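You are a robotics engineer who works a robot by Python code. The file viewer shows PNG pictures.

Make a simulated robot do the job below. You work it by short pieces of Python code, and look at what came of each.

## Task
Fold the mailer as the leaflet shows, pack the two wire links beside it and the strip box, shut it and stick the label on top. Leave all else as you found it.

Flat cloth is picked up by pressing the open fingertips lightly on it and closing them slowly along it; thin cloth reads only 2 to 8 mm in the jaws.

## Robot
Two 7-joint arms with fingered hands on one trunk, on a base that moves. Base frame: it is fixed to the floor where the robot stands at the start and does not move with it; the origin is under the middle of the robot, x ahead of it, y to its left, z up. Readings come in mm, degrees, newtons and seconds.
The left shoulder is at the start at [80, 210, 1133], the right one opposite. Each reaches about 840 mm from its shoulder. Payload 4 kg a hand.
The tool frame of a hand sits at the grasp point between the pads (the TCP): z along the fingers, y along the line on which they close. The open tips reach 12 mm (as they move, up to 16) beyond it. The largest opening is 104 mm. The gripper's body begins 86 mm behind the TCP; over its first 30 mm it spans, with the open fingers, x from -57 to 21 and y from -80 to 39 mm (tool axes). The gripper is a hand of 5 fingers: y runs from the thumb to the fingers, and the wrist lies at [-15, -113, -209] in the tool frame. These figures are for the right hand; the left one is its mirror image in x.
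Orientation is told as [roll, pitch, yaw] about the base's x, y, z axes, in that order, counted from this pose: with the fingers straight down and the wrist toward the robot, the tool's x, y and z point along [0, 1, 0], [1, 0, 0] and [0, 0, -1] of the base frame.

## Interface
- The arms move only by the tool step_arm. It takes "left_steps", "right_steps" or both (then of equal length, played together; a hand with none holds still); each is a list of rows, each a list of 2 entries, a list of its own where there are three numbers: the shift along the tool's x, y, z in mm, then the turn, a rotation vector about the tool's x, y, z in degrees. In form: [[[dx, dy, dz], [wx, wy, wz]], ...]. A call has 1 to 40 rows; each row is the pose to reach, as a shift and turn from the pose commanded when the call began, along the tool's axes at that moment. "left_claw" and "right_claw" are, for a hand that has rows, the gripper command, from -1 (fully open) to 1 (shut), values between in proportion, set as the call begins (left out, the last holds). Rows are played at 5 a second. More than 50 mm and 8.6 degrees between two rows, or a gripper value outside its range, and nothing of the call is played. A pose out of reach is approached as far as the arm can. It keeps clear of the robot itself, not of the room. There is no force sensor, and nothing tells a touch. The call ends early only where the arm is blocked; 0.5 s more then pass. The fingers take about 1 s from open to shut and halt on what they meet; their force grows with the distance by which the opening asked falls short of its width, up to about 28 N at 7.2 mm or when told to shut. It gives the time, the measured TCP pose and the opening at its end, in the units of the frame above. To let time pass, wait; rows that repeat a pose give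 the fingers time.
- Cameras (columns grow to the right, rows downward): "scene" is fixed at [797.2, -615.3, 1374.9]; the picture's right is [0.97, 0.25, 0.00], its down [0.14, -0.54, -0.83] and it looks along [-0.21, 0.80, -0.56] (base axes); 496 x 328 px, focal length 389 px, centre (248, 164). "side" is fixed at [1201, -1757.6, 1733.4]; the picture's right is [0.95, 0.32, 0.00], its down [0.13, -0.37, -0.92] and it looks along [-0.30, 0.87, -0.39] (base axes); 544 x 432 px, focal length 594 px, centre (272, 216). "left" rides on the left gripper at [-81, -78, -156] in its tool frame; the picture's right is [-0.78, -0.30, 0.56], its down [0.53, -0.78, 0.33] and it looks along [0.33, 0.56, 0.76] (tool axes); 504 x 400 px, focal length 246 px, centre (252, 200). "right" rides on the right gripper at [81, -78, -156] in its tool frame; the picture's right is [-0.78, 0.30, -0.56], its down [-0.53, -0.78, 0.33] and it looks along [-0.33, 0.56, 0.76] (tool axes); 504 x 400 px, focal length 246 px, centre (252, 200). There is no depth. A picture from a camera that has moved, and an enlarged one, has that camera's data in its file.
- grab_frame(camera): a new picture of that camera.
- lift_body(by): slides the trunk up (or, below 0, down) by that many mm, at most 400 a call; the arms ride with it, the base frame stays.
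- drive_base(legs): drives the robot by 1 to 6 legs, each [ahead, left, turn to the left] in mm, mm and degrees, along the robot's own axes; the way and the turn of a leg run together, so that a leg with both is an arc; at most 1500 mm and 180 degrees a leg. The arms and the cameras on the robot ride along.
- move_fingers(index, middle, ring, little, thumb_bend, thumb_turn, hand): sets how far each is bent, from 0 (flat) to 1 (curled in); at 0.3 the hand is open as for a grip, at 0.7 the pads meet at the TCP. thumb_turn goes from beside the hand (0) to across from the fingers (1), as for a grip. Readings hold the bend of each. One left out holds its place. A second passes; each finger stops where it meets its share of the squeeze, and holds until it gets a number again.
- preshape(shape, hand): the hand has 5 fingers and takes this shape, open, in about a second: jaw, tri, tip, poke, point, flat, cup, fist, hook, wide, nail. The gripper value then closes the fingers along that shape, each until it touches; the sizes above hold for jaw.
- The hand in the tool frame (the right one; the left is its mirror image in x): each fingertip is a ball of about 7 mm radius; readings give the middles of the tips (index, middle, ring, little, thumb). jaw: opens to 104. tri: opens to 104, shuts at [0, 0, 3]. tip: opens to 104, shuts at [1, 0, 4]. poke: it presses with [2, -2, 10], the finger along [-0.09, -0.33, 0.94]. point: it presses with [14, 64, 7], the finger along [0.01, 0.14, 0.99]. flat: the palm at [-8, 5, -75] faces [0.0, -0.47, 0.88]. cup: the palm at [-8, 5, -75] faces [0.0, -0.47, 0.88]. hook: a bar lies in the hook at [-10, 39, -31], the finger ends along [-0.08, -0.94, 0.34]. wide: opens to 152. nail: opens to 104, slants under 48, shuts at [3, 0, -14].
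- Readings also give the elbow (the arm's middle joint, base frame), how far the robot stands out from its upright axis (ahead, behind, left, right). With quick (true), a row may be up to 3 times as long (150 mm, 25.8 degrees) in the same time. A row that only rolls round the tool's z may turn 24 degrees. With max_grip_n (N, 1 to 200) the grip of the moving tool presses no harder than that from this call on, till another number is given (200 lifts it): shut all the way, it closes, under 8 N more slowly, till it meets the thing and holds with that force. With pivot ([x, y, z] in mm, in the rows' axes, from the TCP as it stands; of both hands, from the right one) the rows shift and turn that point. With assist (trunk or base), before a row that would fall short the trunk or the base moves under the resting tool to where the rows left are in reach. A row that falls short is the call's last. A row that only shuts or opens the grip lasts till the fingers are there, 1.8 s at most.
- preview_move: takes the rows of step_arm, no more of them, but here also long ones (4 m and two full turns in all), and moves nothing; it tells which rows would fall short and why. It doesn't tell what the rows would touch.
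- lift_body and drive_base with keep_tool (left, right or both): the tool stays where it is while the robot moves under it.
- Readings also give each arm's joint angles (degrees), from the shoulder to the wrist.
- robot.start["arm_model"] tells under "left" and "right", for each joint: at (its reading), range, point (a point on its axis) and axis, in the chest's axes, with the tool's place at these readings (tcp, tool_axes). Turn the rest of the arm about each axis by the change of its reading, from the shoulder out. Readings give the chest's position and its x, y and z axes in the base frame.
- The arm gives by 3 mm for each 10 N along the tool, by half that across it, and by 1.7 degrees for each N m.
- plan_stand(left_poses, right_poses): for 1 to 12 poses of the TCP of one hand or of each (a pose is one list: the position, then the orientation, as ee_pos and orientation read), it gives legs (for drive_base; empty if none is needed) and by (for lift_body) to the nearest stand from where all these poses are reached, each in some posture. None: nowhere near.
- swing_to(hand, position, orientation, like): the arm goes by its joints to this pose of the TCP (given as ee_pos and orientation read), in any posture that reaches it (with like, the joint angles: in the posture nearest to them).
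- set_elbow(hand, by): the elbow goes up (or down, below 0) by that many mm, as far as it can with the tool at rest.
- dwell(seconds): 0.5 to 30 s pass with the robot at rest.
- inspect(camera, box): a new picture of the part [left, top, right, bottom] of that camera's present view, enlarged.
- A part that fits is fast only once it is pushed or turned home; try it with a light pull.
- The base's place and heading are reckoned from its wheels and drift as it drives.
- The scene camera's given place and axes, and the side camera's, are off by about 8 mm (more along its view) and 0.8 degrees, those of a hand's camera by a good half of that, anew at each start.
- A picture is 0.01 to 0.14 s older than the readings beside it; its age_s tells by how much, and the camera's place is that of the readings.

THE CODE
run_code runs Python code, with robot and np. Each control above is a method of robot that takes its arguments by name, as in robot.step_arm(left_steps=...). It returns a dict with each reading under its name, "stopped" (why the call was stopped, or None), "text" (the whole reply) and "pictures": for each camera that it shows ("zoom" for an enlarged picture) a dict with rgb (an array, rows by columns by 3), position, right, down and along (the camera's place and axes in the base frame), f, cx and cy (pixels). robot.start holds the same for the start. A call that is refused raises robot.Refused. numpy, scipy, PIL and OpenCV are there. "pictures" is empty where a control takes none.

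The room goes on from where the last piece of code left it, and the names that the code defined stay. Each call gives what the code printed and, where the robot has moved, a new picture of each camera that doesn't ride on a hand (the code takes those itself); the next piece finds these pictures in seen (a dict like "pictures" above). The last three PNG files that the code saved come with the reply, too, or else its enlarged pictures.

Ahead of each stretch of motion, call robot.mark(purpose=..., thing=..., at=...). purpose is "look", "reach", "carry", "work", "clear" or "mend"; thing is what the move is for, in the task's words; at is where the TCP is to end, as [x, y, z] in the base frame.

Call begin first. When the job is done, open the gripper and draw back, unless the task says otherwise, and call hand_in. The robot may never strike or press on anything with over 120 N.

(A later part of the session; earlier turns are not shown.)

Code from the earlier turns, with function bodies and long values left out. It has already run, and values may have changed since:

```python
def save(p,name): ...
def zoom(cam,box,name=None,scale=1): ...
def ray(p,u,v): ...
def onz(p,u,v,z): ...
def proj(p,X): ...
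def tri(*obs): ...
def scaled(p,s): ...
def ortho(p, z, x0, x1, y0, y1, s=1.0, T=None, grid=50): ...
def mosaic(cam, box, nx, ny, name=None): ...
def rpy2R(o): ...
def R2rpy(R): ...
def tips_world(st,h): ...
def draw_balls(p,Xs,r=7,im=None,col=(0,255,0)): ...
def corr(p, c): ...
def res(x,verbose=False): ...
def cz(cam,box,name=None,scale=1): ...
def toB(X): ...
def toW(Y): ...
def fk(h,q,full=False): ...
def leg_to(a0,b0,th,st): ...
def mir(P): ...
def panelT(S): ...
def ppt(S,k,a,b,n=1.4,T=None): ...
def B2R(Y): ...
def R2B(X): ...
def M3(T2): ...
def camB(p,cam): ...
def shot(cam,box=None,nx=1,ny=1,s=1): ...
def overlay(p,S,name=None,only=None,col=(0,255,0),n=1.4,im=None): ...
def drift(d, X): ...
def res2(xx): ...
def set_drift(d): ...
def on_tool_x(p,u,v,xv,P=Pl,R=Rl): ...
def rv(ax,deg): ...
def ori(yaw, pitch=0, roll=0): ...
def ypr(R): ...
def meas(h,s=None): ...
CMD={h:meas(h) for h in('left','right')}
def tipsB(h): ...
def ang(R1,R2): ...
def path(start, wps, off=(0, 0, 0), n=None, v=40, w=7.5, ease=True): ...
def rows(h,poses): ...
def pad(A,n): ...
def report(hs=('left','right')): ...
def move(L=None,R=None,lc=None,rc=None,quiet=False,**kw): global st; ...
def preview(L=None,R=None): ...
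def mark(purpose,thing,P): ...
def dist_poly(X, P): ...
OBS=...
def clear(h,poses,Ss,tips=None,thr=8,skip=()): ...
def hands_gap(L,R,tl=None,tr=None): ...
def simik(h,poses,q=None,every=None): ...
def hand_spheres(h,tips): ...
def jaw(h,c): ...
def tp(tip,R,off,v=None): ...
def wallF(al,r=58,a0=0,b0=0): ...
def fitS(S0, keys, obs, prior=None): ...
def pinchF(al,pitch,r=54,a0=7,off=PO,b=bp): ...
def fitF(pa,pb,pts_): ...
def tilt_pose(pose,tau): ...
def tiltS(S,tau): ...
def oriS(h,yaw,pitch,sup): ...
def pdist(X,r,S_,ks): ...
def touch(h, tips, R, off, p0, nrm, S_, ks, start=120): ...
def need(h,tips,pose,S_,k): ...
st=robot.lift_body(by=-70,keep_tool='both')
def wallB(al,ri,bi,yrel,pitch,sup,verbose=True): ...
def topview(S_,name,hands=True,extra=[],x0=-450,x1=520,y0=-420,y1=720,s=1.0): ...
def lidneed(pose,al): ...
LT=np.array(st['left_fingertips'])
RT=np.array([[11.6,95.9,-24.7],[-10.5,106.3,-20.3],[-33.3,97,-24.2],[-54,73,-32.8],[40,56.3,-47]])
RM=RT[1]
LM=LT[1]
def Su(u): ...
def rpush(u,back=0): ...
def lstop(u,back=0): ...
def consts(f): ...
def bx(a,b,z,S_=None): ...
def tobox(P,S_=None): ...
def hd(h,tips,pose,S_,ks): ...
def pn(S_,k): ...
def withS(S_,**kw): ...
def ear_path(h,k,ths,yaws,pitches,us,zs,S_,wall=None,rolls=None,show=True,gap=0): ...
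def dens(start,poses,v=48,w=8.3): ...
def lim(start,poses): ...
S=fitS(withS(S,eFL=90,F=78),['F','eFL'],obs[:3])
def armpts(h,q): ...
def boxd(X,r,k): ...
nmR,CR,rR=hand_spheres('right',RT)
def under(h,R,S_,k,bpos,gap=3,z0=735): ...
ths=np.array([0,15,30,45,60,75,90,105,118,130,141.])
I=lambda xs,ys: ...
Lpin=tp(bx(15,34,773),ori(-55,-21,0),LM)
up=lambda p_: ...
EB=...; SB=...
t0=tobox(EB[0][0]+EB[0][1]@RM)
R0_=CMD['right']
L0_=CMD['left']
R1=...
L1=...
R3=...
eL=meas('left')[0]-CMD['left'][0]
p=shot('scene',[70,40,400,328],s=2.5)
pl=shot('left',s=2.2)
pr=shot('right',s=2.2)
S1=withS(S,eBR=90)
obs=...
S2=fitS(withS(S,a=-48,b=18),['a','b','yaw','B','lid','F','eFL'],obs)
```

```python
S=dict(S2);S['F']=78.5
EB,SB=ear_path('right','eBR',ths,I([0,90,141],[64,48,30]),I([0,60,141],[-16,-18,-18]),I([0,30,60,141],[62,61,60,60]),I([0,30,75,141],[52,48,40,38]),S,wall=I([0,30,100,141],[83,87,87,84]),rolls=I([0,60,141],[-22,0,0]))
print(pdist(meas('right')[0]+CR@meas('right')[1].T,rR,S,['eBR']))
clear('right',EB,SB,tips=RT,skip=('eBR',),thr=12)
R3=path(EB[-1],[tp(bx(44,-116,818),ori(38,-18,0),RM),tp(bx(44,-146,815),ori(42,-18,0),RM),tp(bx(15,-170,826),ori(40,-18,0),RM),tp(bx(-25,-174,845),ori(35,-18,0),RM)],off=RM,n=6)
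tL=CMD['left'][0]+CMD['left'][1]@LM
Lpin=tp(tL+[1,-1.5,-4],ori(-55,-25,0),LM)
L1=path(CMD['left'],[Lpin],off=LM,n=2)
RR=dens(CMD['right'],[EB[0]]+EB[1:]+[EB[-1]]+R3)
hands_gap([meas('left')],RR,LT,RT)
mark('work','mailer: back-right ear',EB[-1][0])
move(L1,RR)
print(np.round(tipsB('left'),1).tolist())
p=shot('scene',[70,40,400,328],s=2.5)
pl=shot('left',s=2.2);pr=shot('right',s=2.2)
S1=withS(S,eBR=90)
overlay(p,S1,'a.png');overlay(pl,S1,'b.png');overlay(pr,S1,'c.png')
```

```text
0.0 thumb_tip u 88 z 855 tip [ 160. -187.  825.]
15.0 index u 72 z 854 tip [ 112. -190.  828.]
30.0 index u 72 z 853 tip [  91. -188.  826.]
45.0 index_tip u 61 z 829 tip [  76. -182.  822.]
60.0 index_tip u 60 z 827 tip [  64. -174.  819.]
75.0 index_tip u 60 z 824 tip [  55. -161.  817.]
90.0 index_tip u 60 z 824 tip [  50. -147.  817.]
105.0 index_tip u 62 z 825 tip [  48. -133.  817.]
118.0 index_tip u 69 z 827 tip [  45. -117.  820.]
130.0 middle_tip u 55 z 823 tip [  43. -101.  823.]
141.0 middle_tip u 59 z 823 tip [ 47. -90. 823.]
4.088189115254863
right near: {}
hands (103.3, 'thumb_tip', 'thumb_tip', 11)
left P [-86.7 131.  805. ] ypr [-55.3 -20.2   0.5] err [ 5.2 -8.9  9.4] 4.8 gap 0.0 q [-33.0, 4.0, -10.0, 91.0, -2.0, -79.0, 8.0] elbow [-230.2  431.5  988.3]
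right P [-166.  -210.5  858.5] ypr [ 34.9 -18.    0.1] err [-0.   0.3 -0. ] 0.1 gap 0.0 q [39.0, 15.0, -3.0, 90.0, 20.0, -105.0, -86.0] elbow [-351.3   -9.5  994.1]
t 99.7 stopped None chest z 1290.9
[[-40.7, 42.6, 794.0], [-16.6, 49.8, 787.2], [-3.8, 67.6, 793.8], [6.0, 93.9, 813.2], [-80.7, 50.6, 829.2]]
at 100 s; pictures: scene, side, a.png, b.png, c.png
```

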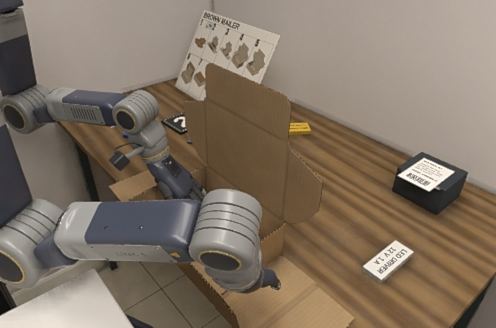

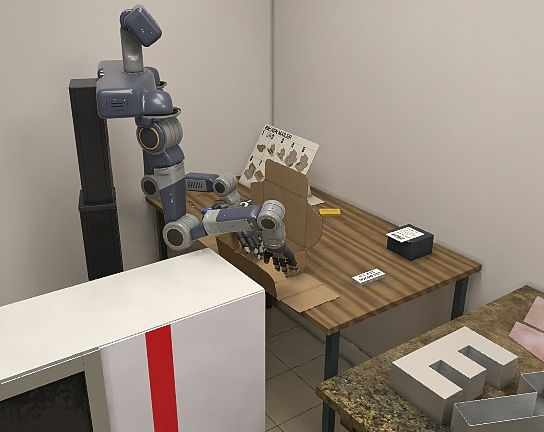

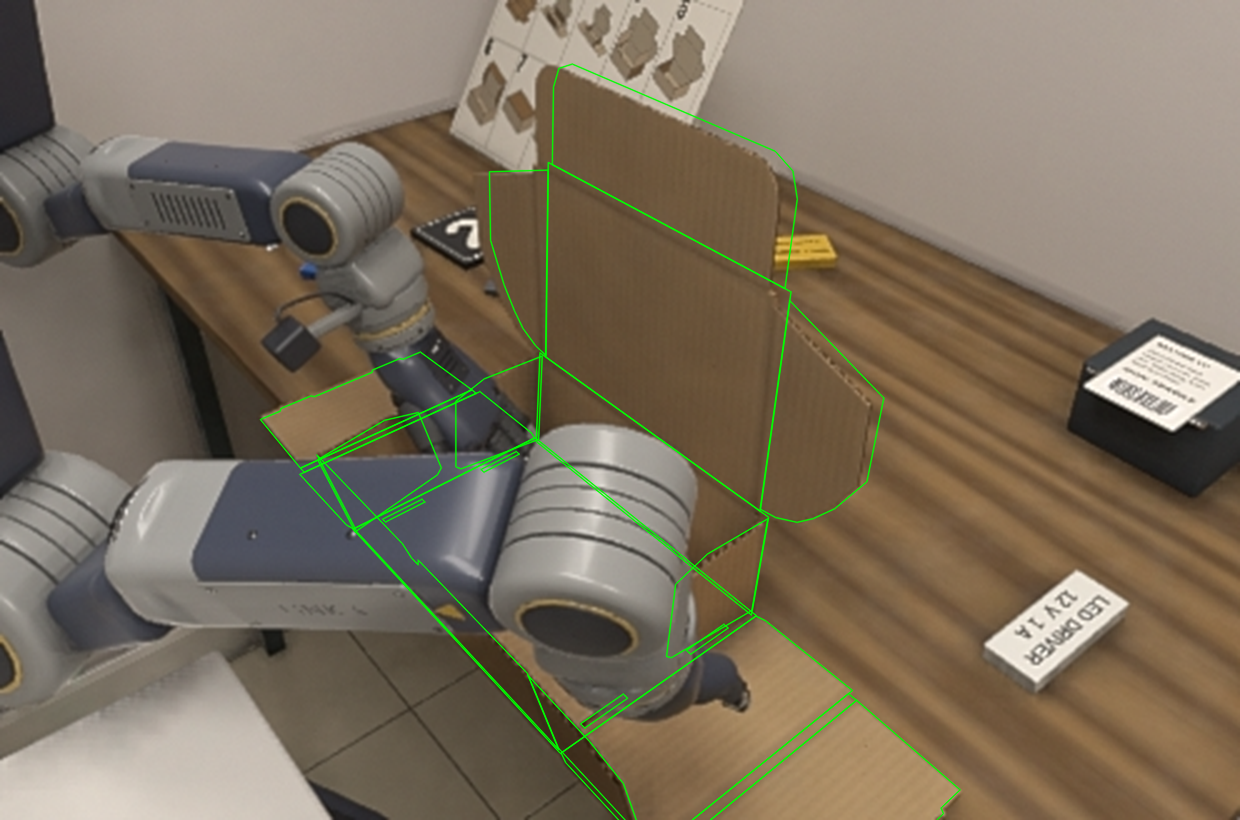

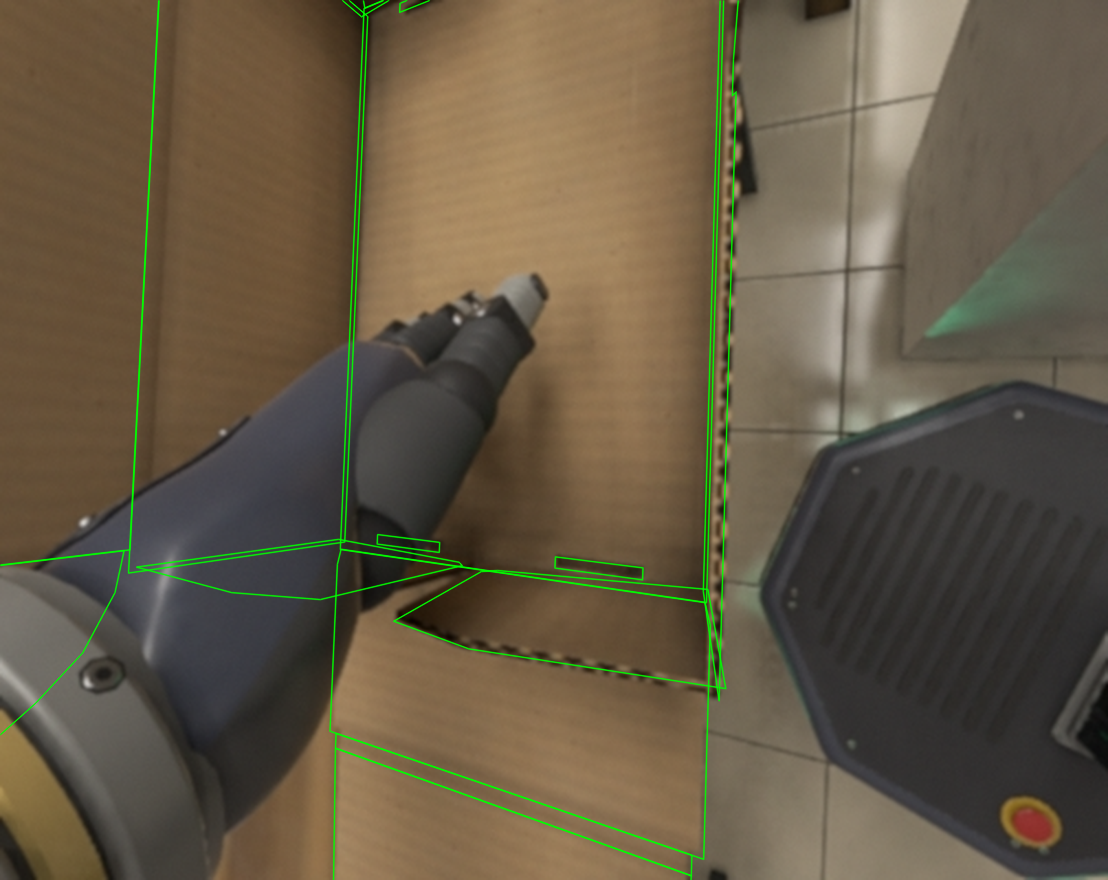

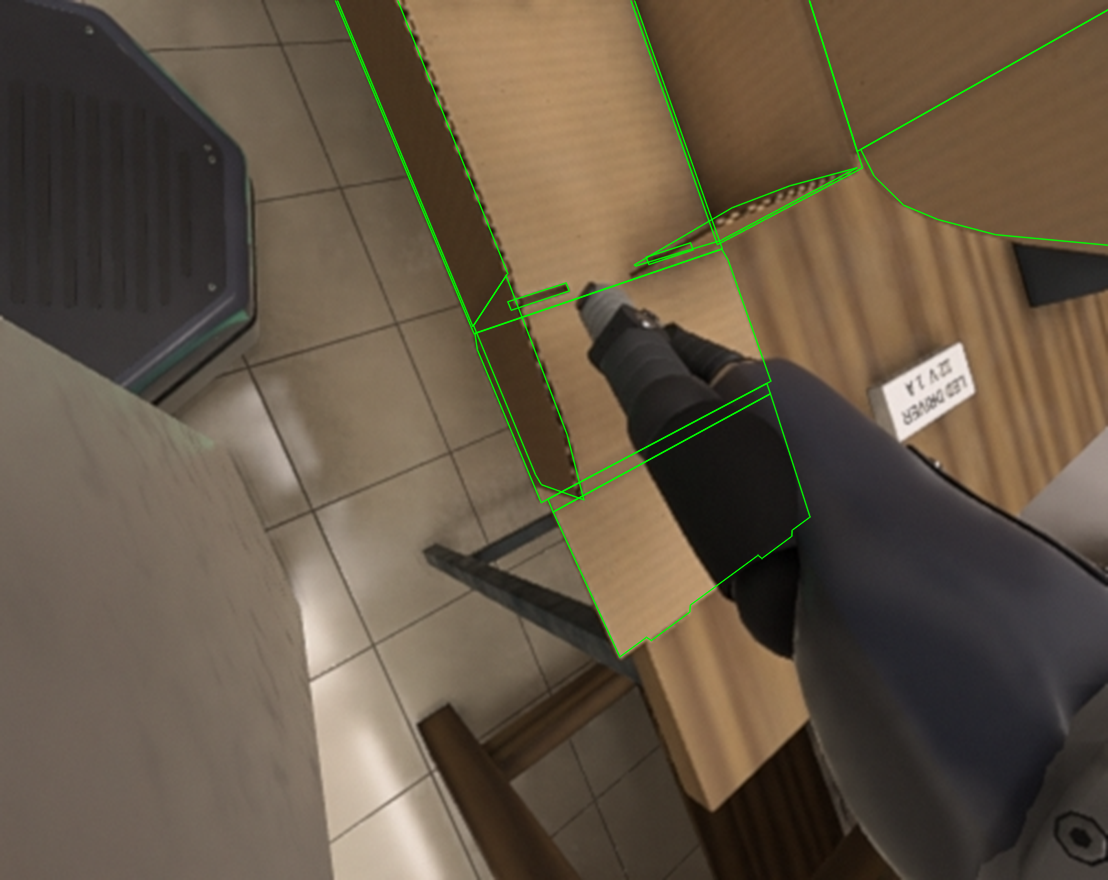

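```python
S=withS(S,eBR=87.5,B=84,lid=4.5)
mark('reach','mailer: front-right ear',CMD['right'][0]+[0,0,45])
st=robot.lift_body(by=45,keep_tool='left')
print(st['stopped'])
CMD['right']=(CMD['right'][0]+[0,0,45],CMD['right'][1])
report()
print(np.round(tipsB('left'),1).tolist())
print(np.round(tobox(tipsB('right')[1]),1))
```

```text
None
left P [-86.9 131.6 805.5] ypr [-55.1 -20.1   0.3] err [ 5.  -8.3  9.9] 4.9 gap 0.0 q [-35.0, 4.0, -8.0, 84.0, -2.0, -71.0, 8.0] elbow [-234.1  431.  1032. ]
right P [-166.7 -209.9  902.3] ypr [ 34.9 -17.9   0. ] err [-0.7  0.9 -1.2] 0.2 gap 0.0 q [40.0, 15.0, -4.0, 91.0, 21.0, -105.0, -86.0] elbow [-352.6  -11.3 1039. ]
t 101.0 stopped None chest z 1334.0
[[-40.7, 43.3, 794.7], [-16.5, 50.9, 787.1], [-3.8, 68.5, 794.4], [6.0, 94.8, 813.6], [-80.6, 51.3, 829.9]]
[ -29.9 -175.4  884.7]
at 101 s; pictures: scene, side
```

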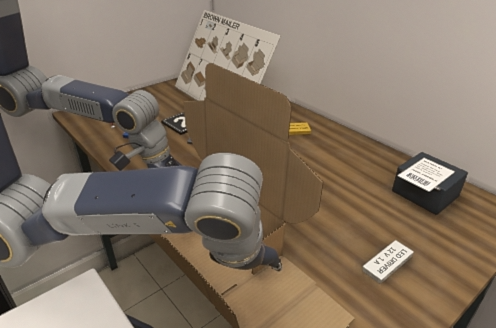

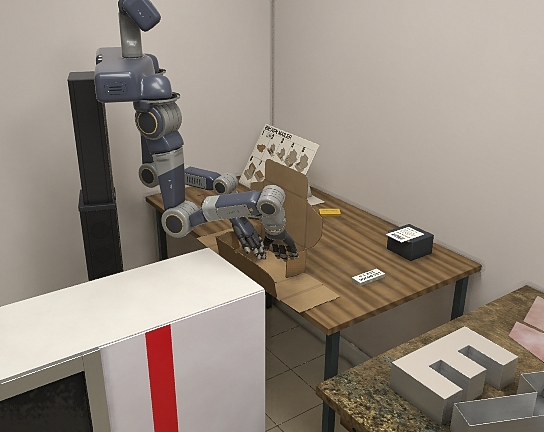

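```python
CMD['right']=meas('right')
print(np.round(np.array(st['right_fingertips'])-RT,1).tolist(),st['right_bend'])
ths=np.array([0,15,30,45,60,75,90,105,118,130,143.])
EF,SF=ear_path('right','eFR',ths,I([0,45,90,143],[24,38,56,78]),I([0,60,143],[-17,-17,-17]),I([0,15,50,75,143],[58,60,54,56,53]),I([0,143],[57,60]),S,wall=I([0,30,143],[79,84,83]))
clear('right',EF,SF,tips=RT,skip=('eFR',),thr=12)
t0=tobox(EF[0][0]+EF[0][1]@RM)
R1=path(CMD['right'],[tp(bx(-80,-171,890),ori(29,-17,0),RM),tp(bx(-122,t0[1],876),ori(25,-17,0),RM),tp(bx(-121,t0[1],t0[2]+8),ori(24.8,-17,0),RM),EF[0]],off=RM,n=6)
print([round(pdist(P+CR@R.T,rR,S,['eFR','F']),1) for P,R in R1]);clear('right',R1,S,tips=RT,thr=25,skip=('eFR','F'))
th2=np.array([131,118,105,93.]);I2=lambda xs,ys: np.interp(th2,xs,ys)
ER,SR=ear_path('right','eFR',th2,I2([90,143],[48,75]),I2([0,143],[-17,-17]),I2([90,143],[50,52]),I2([93,131],[52,59]),S,wall=I2([93,131],[90,85]))
clear('right',ER,SR,tips=RT,skip=('eFR',),thr=12)
R4=path(ER[-1],[tp(bx(-36,-170,826),ori(40,-18,0),RM),tp(bx(-70,-200,822),ori(27,-20,0),RM)],off=RM,n=3)
clear('right',R4,withS(S,eFR=90,F=84),tips=RT,thr=15)
RR=dens(CMD['right'],R1+EF[1:]+[EF[-1]]+ER+R4);print(len(RR))
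hands_gap([meas('left')],RR,LT,RT)
o=simik('right',RR,every=5)
```

```text
[[-0.6, -2.0, 3.7], [0.7, -3.2, 5.5], [-0.4, 0.0, 0.2], [0.0, 0.7, -0.8], [0.1, 0.7, -0.1]] [0.01, 0.01, 0.0, 0.02, 0.7, 0.0]
0.0 ring_tip u 62 z 837 tip [-108. -168.  830.]
15.0 middle_tip u 52 z 837 tip [ -90. -182.  837.]
30.0 middle_tip u 56 z 841 tip [ -72. -183.  841.]
45.0 middle_tip u 56 z 842 tip [ -59. -176.  842.]
60.0 middle_tip u 61 z 842 tip [ -44. -168.  842.]
75.0 index_tip u 49 z 848 tip [ -26. -158.  840.]
90.0 index_tip u 54 z 847 tip [ -17. -144.  840.]
105.0 index_tip u 54 z 847 tip [ -15. -127.  839.]
118.0 index_tip u 54 z 847 tip [ -18. -113.  839.]
130.0 index_tip u 54 z 846 tip [ -24. -100.  839.]
143.0 index_tip u 53 z 846 tip [-32. -89. 838.]
right near: {'eBR': (-0.6, 'little_tip', 9), 'F': (4.1, 'thumb_tip', 10)}
[np.float64(39.9), np.float64(27.9), np.float64(16.9), np.float64(15.1), np.float64(9.1), np.float64(-0.5)]
right near: {'cabinet': (8.7, 'thumb', 4)}
131.0 index_tip u 52 z 844 tip [ -24. -102.  837.]
118.0 index_tip u 51 z 841 tip [ -17. -116.  834.]
105.0 thumb_tip u 9 z 870 tip [ -14. -131.  830.]
93.0 index_tip u 50 z 834 tip [ -14. -144.  826.]
right near: {'F': (3.1, 'thumb_tip', 1), 'eBR': (3.9, 'ring_tip', 1)}
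right near: {'F': (14.9, 'thumb_tip', 0), 'eFR': (13.4, 'thumb_tip', 0)}
25
hands (109.6, 'thumb_tip', 'middle_tip', 16)
right 0 q [43.0, 11.0, -3.0, 95.0, 21.0, -106.0, -87.0] elb [-364.8    4.3 1035.9] wr [-224.3 -241.9 1136.1] e 0.0
right 5 q [49.0, -1.0, 2.0, 95.0, 20.0, -96.0, -94.0] elb [-388.8   60.5 1034.4] wr [-293.9 -221.9 1075.2] e 0.0
right 10 q [40.0, 18.0, -7.0, 76.0, 22.0, -99.0, -102.0] elb [-345.7  -26.9 1042.9] wr [-167.4 -265.3 1085.2] e 0.0
right 15 q [34.0, 20.0, -14.0, 73.0, 23.0, -103.0, -117.0] elb [-334.5  -34.  1046.2] wr [-106.  -225.9 1083.4] e 0.001
right 20 q [36.0, 18.0, -9.0, 75.0, 22.0, -97.0, -103.0] elb [-343.6  -24.2 1042.6] wr [-143.3 -246.1 1074.7] e 0.0
right 24 q [45.0, 9.0, -1.0, 85.0, 17.0, -94.0, -90.0] elb [-370.9   15.3 1034.6] wr [-241.  -252.9 1074.7] e 0.0
at 101 s; pictures: none, as the robot has not moved
```

```python
import cv2
from PIL import Image
def drawbox(p_,lo,hi,name,extra=()):
    im=np.ascontiguousarray(p_['rgb']).copy()
    import itertools
    for ax in range(3):
        o=[i for i in range(3) if i!=ax]
        for s0,s1 in itertools.product((0,1),(0,1)):
            pts=[]
            for t in np.linspace(0,1,80):
                X=np.zeros(3);X[ax]=lo[ax]+t*(hi[ax]-lo[ax]);X[o[0]]=(lo,hi)[s0][o[0]];X[o[1]]=(lo,hi)[s1][o[1]]
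                if (X-np.array(p_['position']))@np.array(p_['along'])>30:
                    u=proj(p_,X);pts.append(np.ravel(u)[:2])
            for A,B in zip(pts[:-1],pts[1:]):
                if abs(A).max()<5000 and abs(B).max()<5000: cv2.line(im,tuple(int(x) for x in A),tuple(int(x) for x in B),(255,0,0),1)
    Image.fromarray(im).save(name)
pr=shot('right',s=2.2);pl=shot('left',s=2.2);p=shot('scene',s=2.2)
print(pr.keys())
drawbox(pr,*OBS['cabinet'],'a.png');drawbox(pl,*OBS['cabinet'],'b.png');drawbox(p,*OBS['cabinet'],'c.png')
```

```text
dict_keys(['position', 'right', 'down', 'along', 'f', 'cx', 'cy', 'age_s', 'rgb', 'raw', 'cam'])
at 101 s; pictures: a.png, b.png, c.png
```

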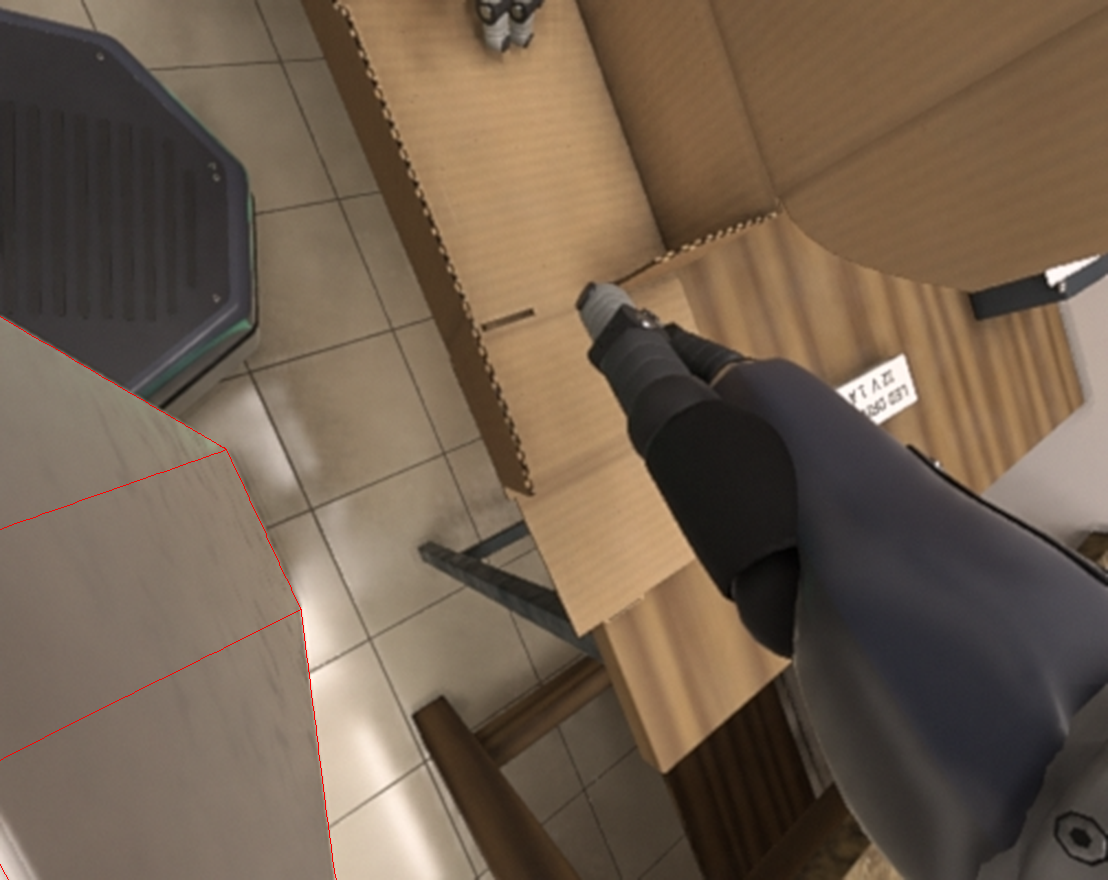

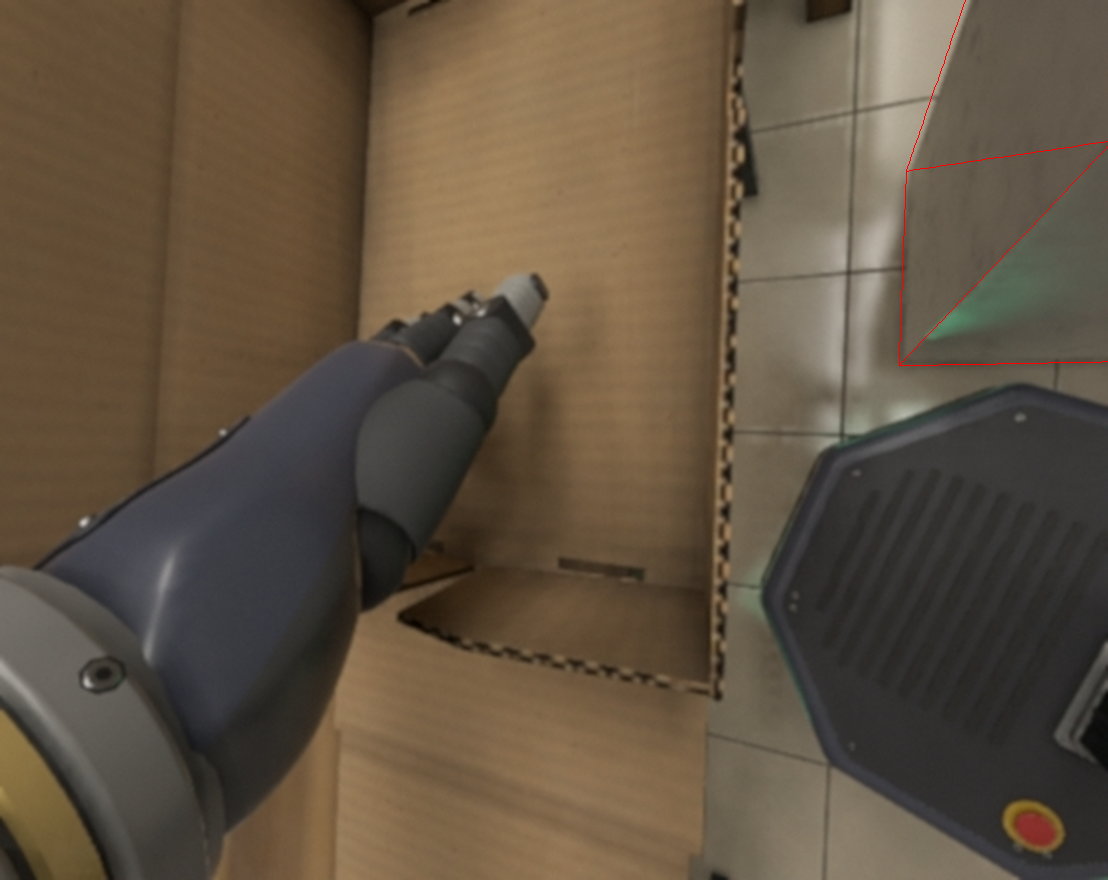

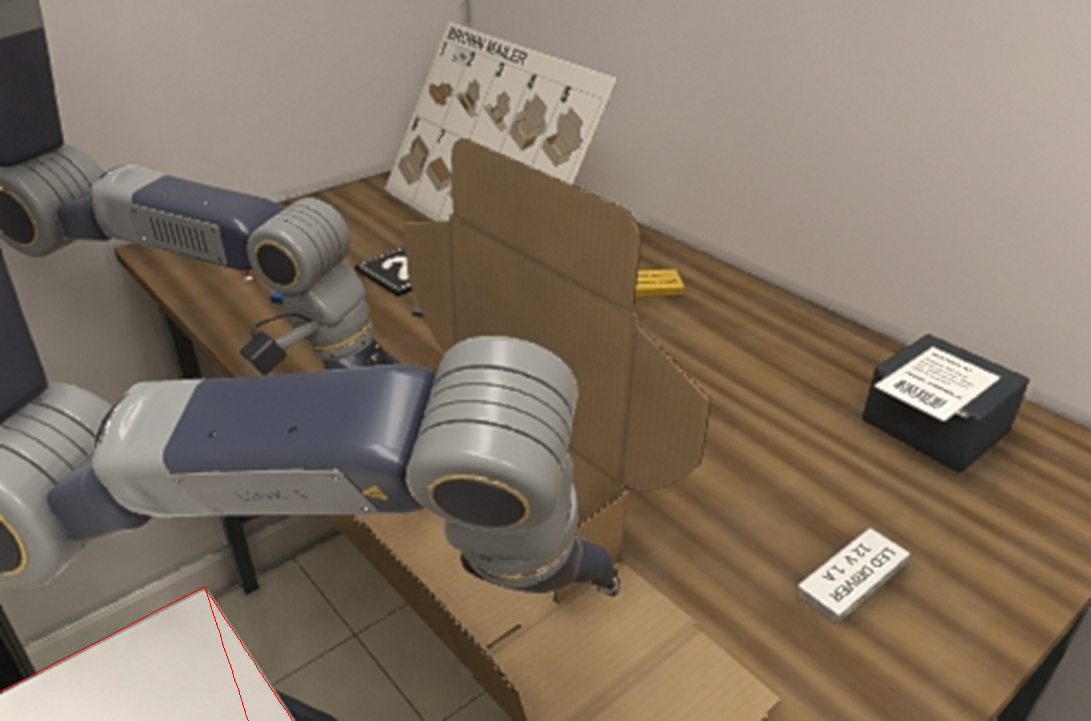

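```python
ths=np.array([0,15,30,45,60,75,90,105,119,132,146.])
EF,SF=ear_path('right','eFR',ths,I([0,45,90,146],[24,38,56,79]),I([0,50,146],[-22,-17,-17]),I([0,15,50,75,146],[58,60,54,56,53]),I([0,146],[57,60]),S,wall=I([0,30,146],[79,84,83]),show=False)
clear('right',EF,SF,tips=RT,skip=('eFR',),thr=20)
t0=tobox(EF[0][0]+EF[0][1]@RM)
R1=path(CMD['right'],[tp(bx(-80,-171,890),ori(29,-20,0),RM),tp(bx(-121,t0[1],876),ori(25,-22,0),RM),tp(bx(-120,t0[1],t0[2]+8),ori(24.8,-22,0),RM),EF[0]],off=RM,n=6)
print([round(pdist(P+CR@R.T,rR,S,['eFR','F']),1) for P,R in R1]);clear('right',R1,S,tips=RT,thr=35,skip=('eFR','F'))
RR=dens(CMD['right'],R1+EF[1:]+[EF[-1]]+ER+R4);print(len(RR))
mark('work','mailer: front-right ear',EF[-1][0])
move([CMD['left']],RR)
print(np.round(tipsB('left'),1).tolist());print(np.round(np.array(st['right_fingertips'])-RT,1).tolist())
p=shot('scene',[70,40,400,328],s=2.5)
pl=shot('left',s=2.2);pr=shot('right',s=2.2)
S1=withS(S,eFR=90,F=84)
overlay(p,S1,'a.png');overlay(pl,S1,'b.png');overlay(pr,S1,'c.png')
```

```text
right near: {'F': (3.2, 'thumb_tip', 10), 'eBR': (-2.0, 'little_tip', 9)}
[np.float64(40.4), np.float64(28.5), np.float64(16.8), np.float64(14.1), np.float64(7.4), np.float64(-0.5)]
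right near: {'cabinet': (20.6, 'thumb', 4)}
25
left P [-87.4 129.9 805.4] ypr [-55.1 -20.2   0.3] err [  4.5 -10.    9.8] 4.8 gap 0.0 q [-35.0, 4.0, -8.0, 84.0, -2.0, -71.0, 8.0] elbow [-234.1  431.  1032. ]
right P [-217.5 -223.7  840.5] ypr [ 27.1 -20.1   0. ] err [-0.9 -0.1  1.2] 0.1 gap 0.0 q [44.0, 8.0, 1.0, 86.0, 17.0, -94.0, -90.0] elbow [-367.4   14.8 1035.7]
t 106.5 stopped None chest z 1334.0
[[-41.2, 41.6, 794.4], [-17.1, 48.9, 788.0], [-4.4, 66.8, 794.1], [5.5, 93.1, 813.4], [-81.1, 49.6, 829.7]]
[[0.2, 0.2, 0.8], [-0.6, -3.5, 5.5], [-0.4, 0.0, 0.2], [0.0, 0.7, -0.8], [0.1, 0.7, -0.1]]
at 106 s; pictures: scene, side, a.png, b.png, c.png
```

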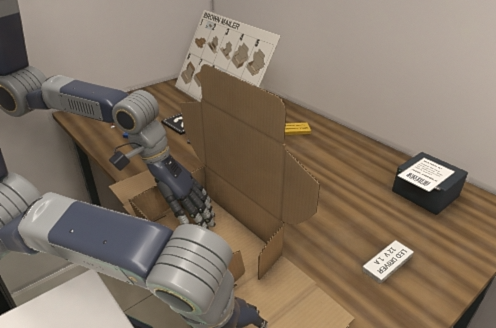

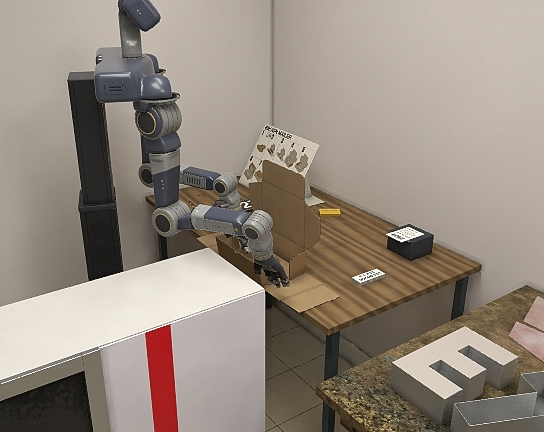

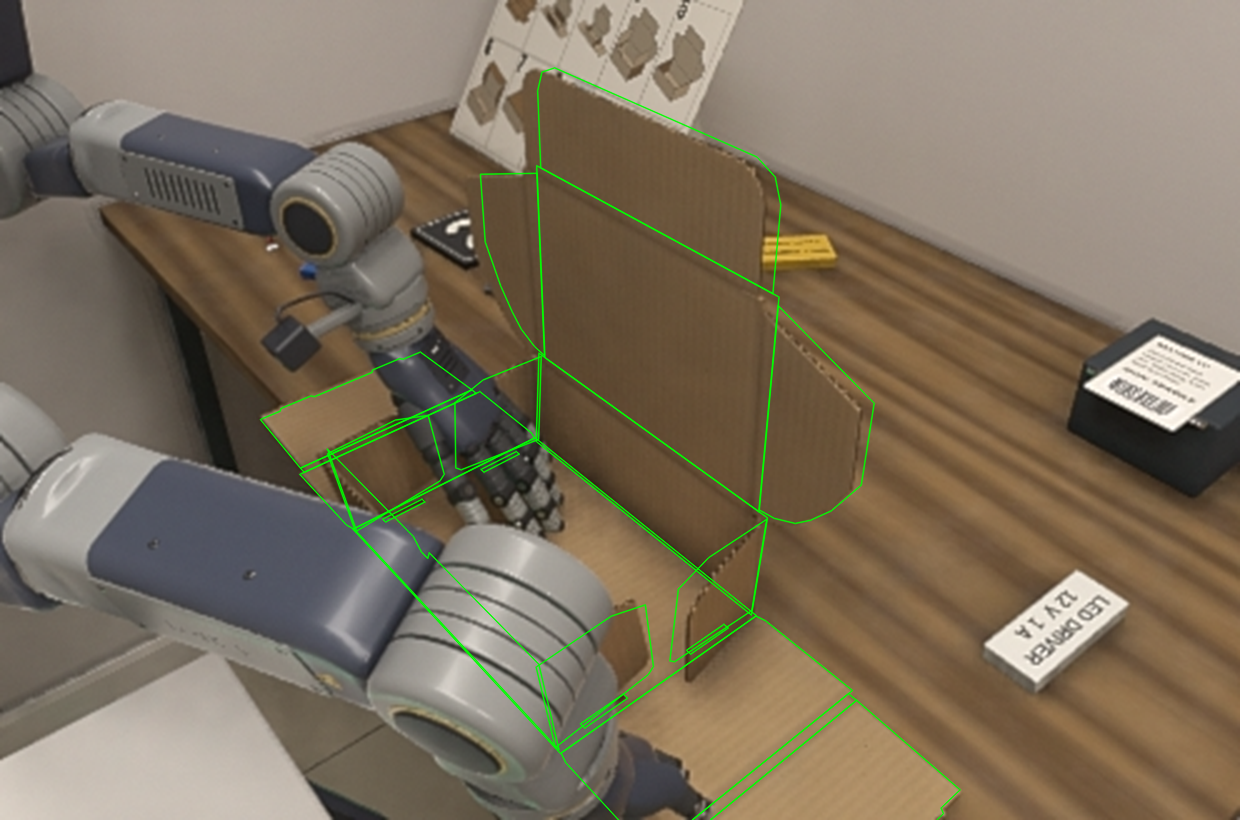

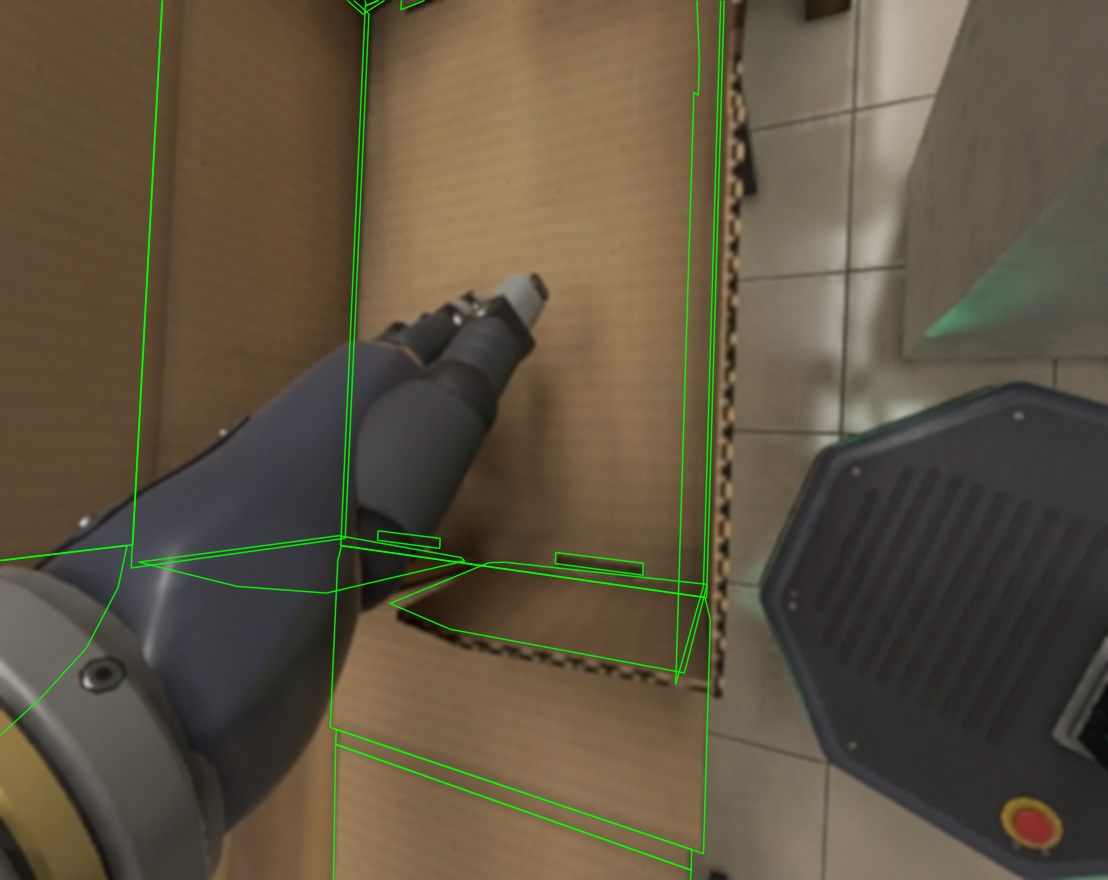

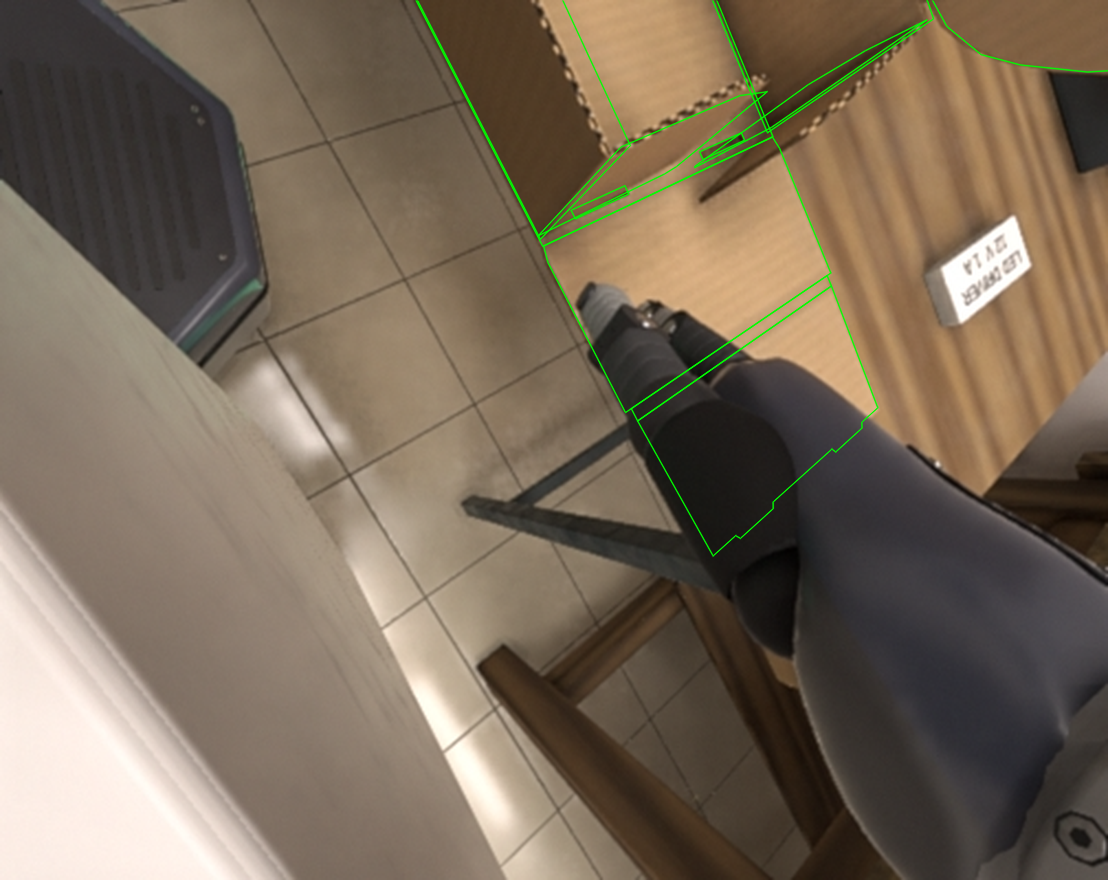

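```python
obs=[(pr,'F',-174.2,-130,608,152,0),(pr,'eFR',-156,-212,766,79,0),(pr,'eBR',91,-212,701,201,0),(p,'eBR',91,-212,688,681,0),(p,'wR',308,-200,861,410,0),(p,'lid',342,-122,762,298),(pr,'B',174.3,-130,932,20,0)]
S=fitS(withS(S,eFR=94,eBR=77),['F','eFR','eBR','B','lid'],obs)
RTa=np.array(st['right_fingertips'])
def flap_path(h,sch,S_,tips,show=True):
    sd='R' if h=='right' else 'L'; sb=-1 if h=='right' else 1
    nm,C,r=hand_spheres(h,tips); off=np.array(tips[1]); ks=['o'+sd,'s'+sd,'i'+sd]
    out=[];Ss=[]
    for th,ph,w,ab,yaw,pit,sup in sch:
        Sx=withS(S_,**{'o'+sd:th,'s'+sd:ph/2,'i'+sd:ph/2})
        k=ks[0] if w<=87.5 else ks[1] if w<94.5 else ks[2]
        R=oriS(h,-sb*yaw+S_['yaw'],pit,sup)
        p0=ppt(Sx,k,ab,sb*(133.5+w),-1.5); nrm=-pn(Sx,k)
        pose,n_,c=touch(h,tips,R,off,p0,nrm,Sx,ks,90)
        X=pose[0]+C@R.T
        i=np.linalg.norm(X-c,axis=1).argmin()
        if show:
            ds={kk:round(pdist(X,r,Sx,[kk])) for kk in ['F','eF'+sd,'eB'+sd,'lid','w'+sd,'base']}
            print((th,ph,w),n_,i%11,'c',np.round(tobox(c,S_)),'tip',np.round(tobox(pose[0]+R@off,S_)),'tab',round(boxd(X,r,'table').min(),1),'cab',round(boxd(X,r,'cabinet').min(),1),nm[boxd(X,r,'cabinet').argmin()],{a_:b_ for a_,b_ in ds.items() if b_<15})
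        out.append((pose[0],R));Ss.append(Sx)
    return out,Ss
sch=[(0,0,74,-76,15,-25,10),(10,0,74,-75,18,-24,10),(20,0,72,-73,24,-21,12),(32,0,68,-69,34,-16,14),(45,0,66,-60,46,-10,14),(58,0,70,-48,58,-5,12),(68,0,85,-34,66,-3,8),(76,6,110,-22,73,-3,4),(83,20,135,-12,79,-4,0),(89,40,152,-5,84,-6,0),
(90,60,155,0,86,-9,0),(90,80,157,0,88,-13,0),(90,100,159,0,88,-17,0),(90,115,161,0,88,-22,0),(90,130,163,0,88,-27,0),(90,145,165,0,88,-32,0)]
FP,FS=flap_path('right',sch,S,RTa)
```

```text
{'a': -49.4, 'b': 16.5, 'yaw': 0.8, 'F': 79.4, 'B': 86.9, 'lid': 4.8, 'wL': 0, 'eBL': 89.6, 'eFL': 90.0, 'eBR': 77.1, 'eFR': 93.0} res [3.8, 0.9, 0.6, 0.5, 1.0, 6.8, 1.4]
(0, 0, 74) middle 4 c [ -97. -213.  776.] tip [ -76. -207.  723.] tab 11.0 cab 29.5 wrist {}
(10, 0, 74) index 5 c [ -96. -203.  789.] tip [ -75. -216.  739.] tab 2.8 cab 30.5 cam {}
(20, 0, 72) index 6 c [ -94. -207.  800.] tip [ -73. -219.  758.] tab -1.5 cab 25.8 cam {}
(32, 0, 68) index 6 c [ -94. -209.  820.] tip [ -69. -215.  779.] tab -1.6 cab 24.5 cam {}
(45, 0, 66) index 6 c [ -89. -207.  842.] tip [ -60. -205.  804.] tab 16.5 cab 32.3 cam {}
(58, 0, 70) index_tip 10 c [ -68. -181.  841.] tip [ -48. -190.  828.] tab 41.5 cab 47.0 cam {}
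(68, 0, 85) index_tip 10 c [ -56. -176.  865.] tip [ -34. -182.  854.] tab 66.6 cab 71.9 cam {}
(76, 6, 110) index_tip 10 c [ -45. -168.  898.] tip [ -22. -170.  887.] tab 99.9 cab 110.4 cam {}
(83, 20, 135) middle_tip 10 c [ -12. -143.  917.] tip [ -12. -143.  917.] tab 129.6 cab 148.0 cam {}
(89, 40, 152) middle_tip 10 c [  -5. -103.  926.] tip [  -5. -103.  926.] tab 138.6 cab 173.0 cam {}
(90, 60, 155) middle_tip 10 c [  0. -82. 913.] tip [  0. -82. 913.] tab 125.6 cab 177.4 cam {}
(90, 80, 157) middle_tip 10 c [  0. -69. 893.] tip [  0. -69. 893.] tab 106.5 cab 175.7 cam {}
(90, 100, 159) middle_tip 10 c [ -0. -63. 871.] tip [ -0. -63. 871.] tab 83.6 cab 167.3 cam {}
(90, 115, 161) middle_tip 10 c [  0. -64. 852.] tip [  0. -64. 852.] tab 65.3 cab 163.1 cam {}
(90, 130, 163) middle_tip 10 c [ -0. -69. 834.] tip [ -0. -69. 834.] tab 47.3 cab 158.4 cam {}
(90, 145, 165) middle_tip 10 c [ -0. -79. 818.] tip [ -0. -79. 818.] tab 31.1 cab 154.1 cam {}
at 106 s; pictures: none, as the robot has not moved
```

```python
sch=[(0,0,74,-78,16,-22,10),(10,0,73,-78,18,-21.5,10),(20,0,71,-77,24,-19,12),(32,0,68,-73,34,-14.5,14),(45,0,66,-63,46,-9,14),(58,0,70,-48,58,-5,12),(68,0,85,-34,66,-3,8),(76,6,110,-22,73,-3,4),(83,20,135,-12,79,-4,0),(89,40,152,-5,84,-6,0),
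(90,60,155,0,86,-9,0),(90,80,157,0,88,-13,0),(90,100,159,0,88,-17,0),(90,115,161,0,88,-22,0),(90,130,163,0,88,-27,0),(90,145,165,0,88,-32,0)]
FP,FS=flap_path('right',sch,S,RTa)
RMa=RTa[1]; nm_,Ca,ra=hand_spheres('right',RTa)
Rs=FP[0][1]; ax=Rs@np.array([0,0.74,0.67]); ts=FP[0][0]+Rs@RMa
g=np.array([-4,0,0.])
R1=path(CMD['right'],[tp(ts+g*1.6-ax*75,oriS('right',20,-22,7),RMa),tp(ts+g-ax*40,Rs,RMa),tp(ts+g*0.6,Rs,RMa)],off=RMa,n=6)
for P,R in R1:
    X=P+Ca@R.T; print(np.round(tobox(P+R@RMa)),round(pdist(X,ra,S,['oR','sR','iR']),1),round(pdist(X,ra,S,['F','eFR']),1),round(boxd(X,ra,'table').min(),1),round(boxd(X,ra,'cabinet').min(),1))
o=simik('right',R1+FP,every=3)
def forearm_cab(o,rad=48):
    m=[]
    for q,e,w,_ in o:
        X=np.linspace(e,w,20); m.append(round(boxd(X,rad,'cabinet').min()))
    return m
print(forearm_cab(o))
hands_gap([meas('left')],FP,LT,RTa)
```

```text
(0, 0, 74) middle 6 c [ -93. -212.  773.] tip [ -78. -208.  739.] tab 6.9 cab 21.7 cam {}
(10, 0, 73) index 7 c [ -94. -197.  785.] tip [ -78. -213.  751.] tab 5.3 cab 21.4 cam {}
(20, 0, 71) index 7 c [ -95. -201.  800.] tip [ -77. -215.  766.] tab 2.8 cab 20.2 cam {}
(32, 0, 68) index 7 c [ -95. -203.  818.] tip [ -73. -212.  784.] tab 3.4 cab 22.5 cam {}
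(45, 0, 66) index 7 c [ -89. -202.  836.] tip [ -63. -204.  804.] tab 17.2 cab 28.7 cam {}
(58, 0, 70) index_tip 10 c [ -68. -181.  841.] tip [ -48. -190.  828.] tab 41.5 cab 47.0 cam {}
(68, 0, 85) index_tip 10 c [ -56. -176.  865.] tip [ -34. -182.  854.] tab 66.6 cab 71.9 cam {}
(76, 6, 110) index_tip 10 c [ -45. -168.  898.] tip [ -22. -170.  887.] tab 99.9 cab 110.4 cam {}
(83, 20, 135) middle_tip 10 c [ -12. -143.  917.] tip [ -12. -143.  917.] tab 129.6 cab 148.0 cam {}
(89, 40, 152) middle_tip 10 c [  -5. -103.  926.] tip [  -5. -103.  926.] tab 138.6 cab 173.0 cam {}
(90, 60, 155) middle_tip 10 c [  0. -82. 913.] tip [  0. -82. 913.] tab 125.6 cab 177.4 cam {}
(90, 80, 157) middle_tip 10 c [  0. -69. 893.] tip [  0. -69. 893.] tab 106.5 cab 175.7 cam {}
(90, 100, 159) middle_tip 10 c [ -0. -63. 871.] tip [ -0. -63. 871.] tab 83.6 cab 167.3 cam {}
(90, 115, 161) middle_tip 10 c [  0. -64. 852.] tip [  0. -64. 852.] tab 65.3 cab 163.1 cam {}
(90, 130, 163) middle_tip 10 c [ -0. -69. 834.] tip [ -0. -69. 834.] tab 47.3 cab 158.4 cam {}
(90, 145, 165) middle_tip 10 c [ -0. -79. 818.] tip [ -0. -79. 818.] tab 31.1 cab 154.1 cam {}
[ -99. -211.  816.] 28.4 54.4 44.0 29.9
[-112. -215.  812.] 30.9 61.8 51.2 17.3
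[-116. -217.  805.] 28.6 62.8 50.8 11.2
[-104. -214.  784.] 8.9 51.5 33.4 13.2
[ -92. -211.  761.] 3.5 42.3 19.6 13.8
[ -80. -207.  739.] 1.7 35.4 9.2 19.4
right 0 q [46.0, 7.0, 3.0, 87.0, 16.0, -95.0, -90.0] elb [-373.2   22.5 1034.1] wr [-265.8 -255.3 1074.5] e 0.0
right 3 q [45.0, 4.0, 3.0, 84.0, 15.0, -89.0, -78.0] elb [-379.8   37.8 1033.6] wr [-271.1 -242.3 1044.6] e 0.0
right 6 q [42.0, 5.0, 1.0, 75.0, 15.0, -80.0, -74.0] elb [-378.5   33.7 1033.6] wr [-246.  -234.   999.5] e 0.0
right 9 q [46.0, 15.0, 3.0, 69.0, 21.0, -92.0, -91.0] elb [-357.6  -13.1 1039. ] wr [-249.1 -293.1 1026. ] e 0.0
right 12 q [42.0, 35.0, -3.0, 48.0, 28.0, -104.0, -117.0] elb [-309.8  -98.5 1076.6] wr [-157.7 -357.3 1058.6] e 0.0
right 15 q [33.0, 35.0, -13.0, 64.0, 35.0, -115.0, -118.0] elb [-289.9  -89.7 1078.4] wr [ -66.8 -281.  1141.5] e 0.001
right 18 q [24.0, 27.0, -13.0, 72.0, 24.0, -108.0, -116.0] elb [-300.5  -46.1 1057.5] wr [ -47.8 -196.7 1119.7] e 0.0
right 21 q [22.0, 21.0, -18.0, 76.0, 11.0, -98.0, -112.0] elb [-318.4  -26.2 1047.6] wr [ -46.1 -143.4 1097.6] e 0.0
[48, 48, 47, 41, 28, 12, 13, 21, 28, 34, 42, 59, 77, 89, 89, 81, 74, 67, 61, 58, 57, 56]
hands (88.7, 'index_tip', 'middle_tip', 14)
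at 106 s; pictures: none, as the robot has not moved
```

```python
sch=[(0,0,74,-78,16,-22,10),(10,0,73,-78,18,-21.5,10),(20,0,71,-77,24,-19,12),(32,0,68,-73,32,-15.5,14),(45,0,66,-63,42,-11,14),(58,0,70,-48,52,-7,12),(68,0,85,-34,60,-4,8),(76,6,110,-22,64,-3,4),(83,20,135,-10,67,-4,0),(89,40,152,-2,71,-6,0),
(90,60,155,0,76,-9,0),(90,80,157,0,81,-13,0),(90,100,159,0,85,-17,0),(90,115,161,0,88,-22,0),(90,130,163,0,88,-27,0),(90,145,165,0,88,-32,0)]
FP,FS=flap_path('right',sch,S,RTa,show=False)
R1=path(CMD['right'],[tp(ts+g*0.8-ax*72,oriS('right',20,-22,7),RMa),tp(ts+g-ax*38,Rs,RMa),tp(ts+g*0.6,Rs,RMa)],off=RMa,n=6)
for P,R in R1:
    X=P+Ca@R.T; print(np.round(tobox(P+R@RMa)),round(pdist(X,ra,S,['oR','sR','iR']),1),round(boxd(X,ra,'table').min(),1),round(boxd(X,ra,'cabinet').min(),1))
o=simik('right',R1+FP,every=100);print([int(x[0][5]) for x in o])
mark('work','mailer: right side wall',FP[5][0])
move([CMD['left']],dens(CMD['right'],R1+FP[:6]))
print(np.round(np.array(st['right_fingertips'])-RTa,1).tolist())
p=shot('scene',[70,40,400,328],s=2.5)
ps=shot('side',[170,130,400,320],s=2);pr=shot('right',s=2.2)
overlay(p,FS[5],'a.png');overlay(ps,FS[5],'b.png');overlay(pr,FS[5],'c.png')
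```

```text
[ -96. -211.  816.] 27.2 41.6 32.5
[-108. -215.  811.] 27.3 46.9 20.3
[-111. -216.  803.] 24.0 46.1 13.9
[-103. -214.  783.] 7.7 31.9 14.3
[ -92. -210.  760.] 3.8 19.7 13.5
[ -80. -207.  739.] 1.7 9.2 19.4
right 0 q [45.0, 7.0, 3.0, 86.0, 16.0, -95.0, -89.0] elb [-372.8   21.6 1034.2] wr [-262.6 -255.2 1074.2] e 0.0
right 21 q [21.0, 21.0, -17.0, 76.0, 11.0, -98.0, -112.0] elb [-317.6  -24.4 1047.4] wr [ -46.1 -143.4 1097.6] e 0.0
[-95, -94, -93, -89, -84, -79, -79, -82, -86, -91, -96, -100, -104, -108, -112, -114, -113, -110, -107, -104, -101, -97]
left P [-83.8 131.3 803.3] ypr [-54.9 -20.6   0.6] err [ 8.  -8.5  7.7] 4.4 gap 0.0 q [-35.0, 4.0, -8.0, 83.0, -2.0, -71.0, 8.0] elbow [-231.8  431.4 1034.6]
right P [-176.  -241.7  827.4] ypr [43.8 -7.9  8.1] err [ 1.2 -1.4 -0.5] 0.3 gap 0.0 q [46.0, 25.0, -1.0, 60.0, 26.0, -101.0, -105.0] elbow [-332.   -60.7 1058.2]
t 109.9 stopped None chest z 1336.3
[[1.2, 1.0, -1.2], [0.5, 2.0, -0.2], [1.0, 1.4, -0.2], [0.0, 0.0, 0.0], [0.0, 0.0, 0.0]]
at 110 s; pictures: scene, side, a.png, b.png, c.png
```

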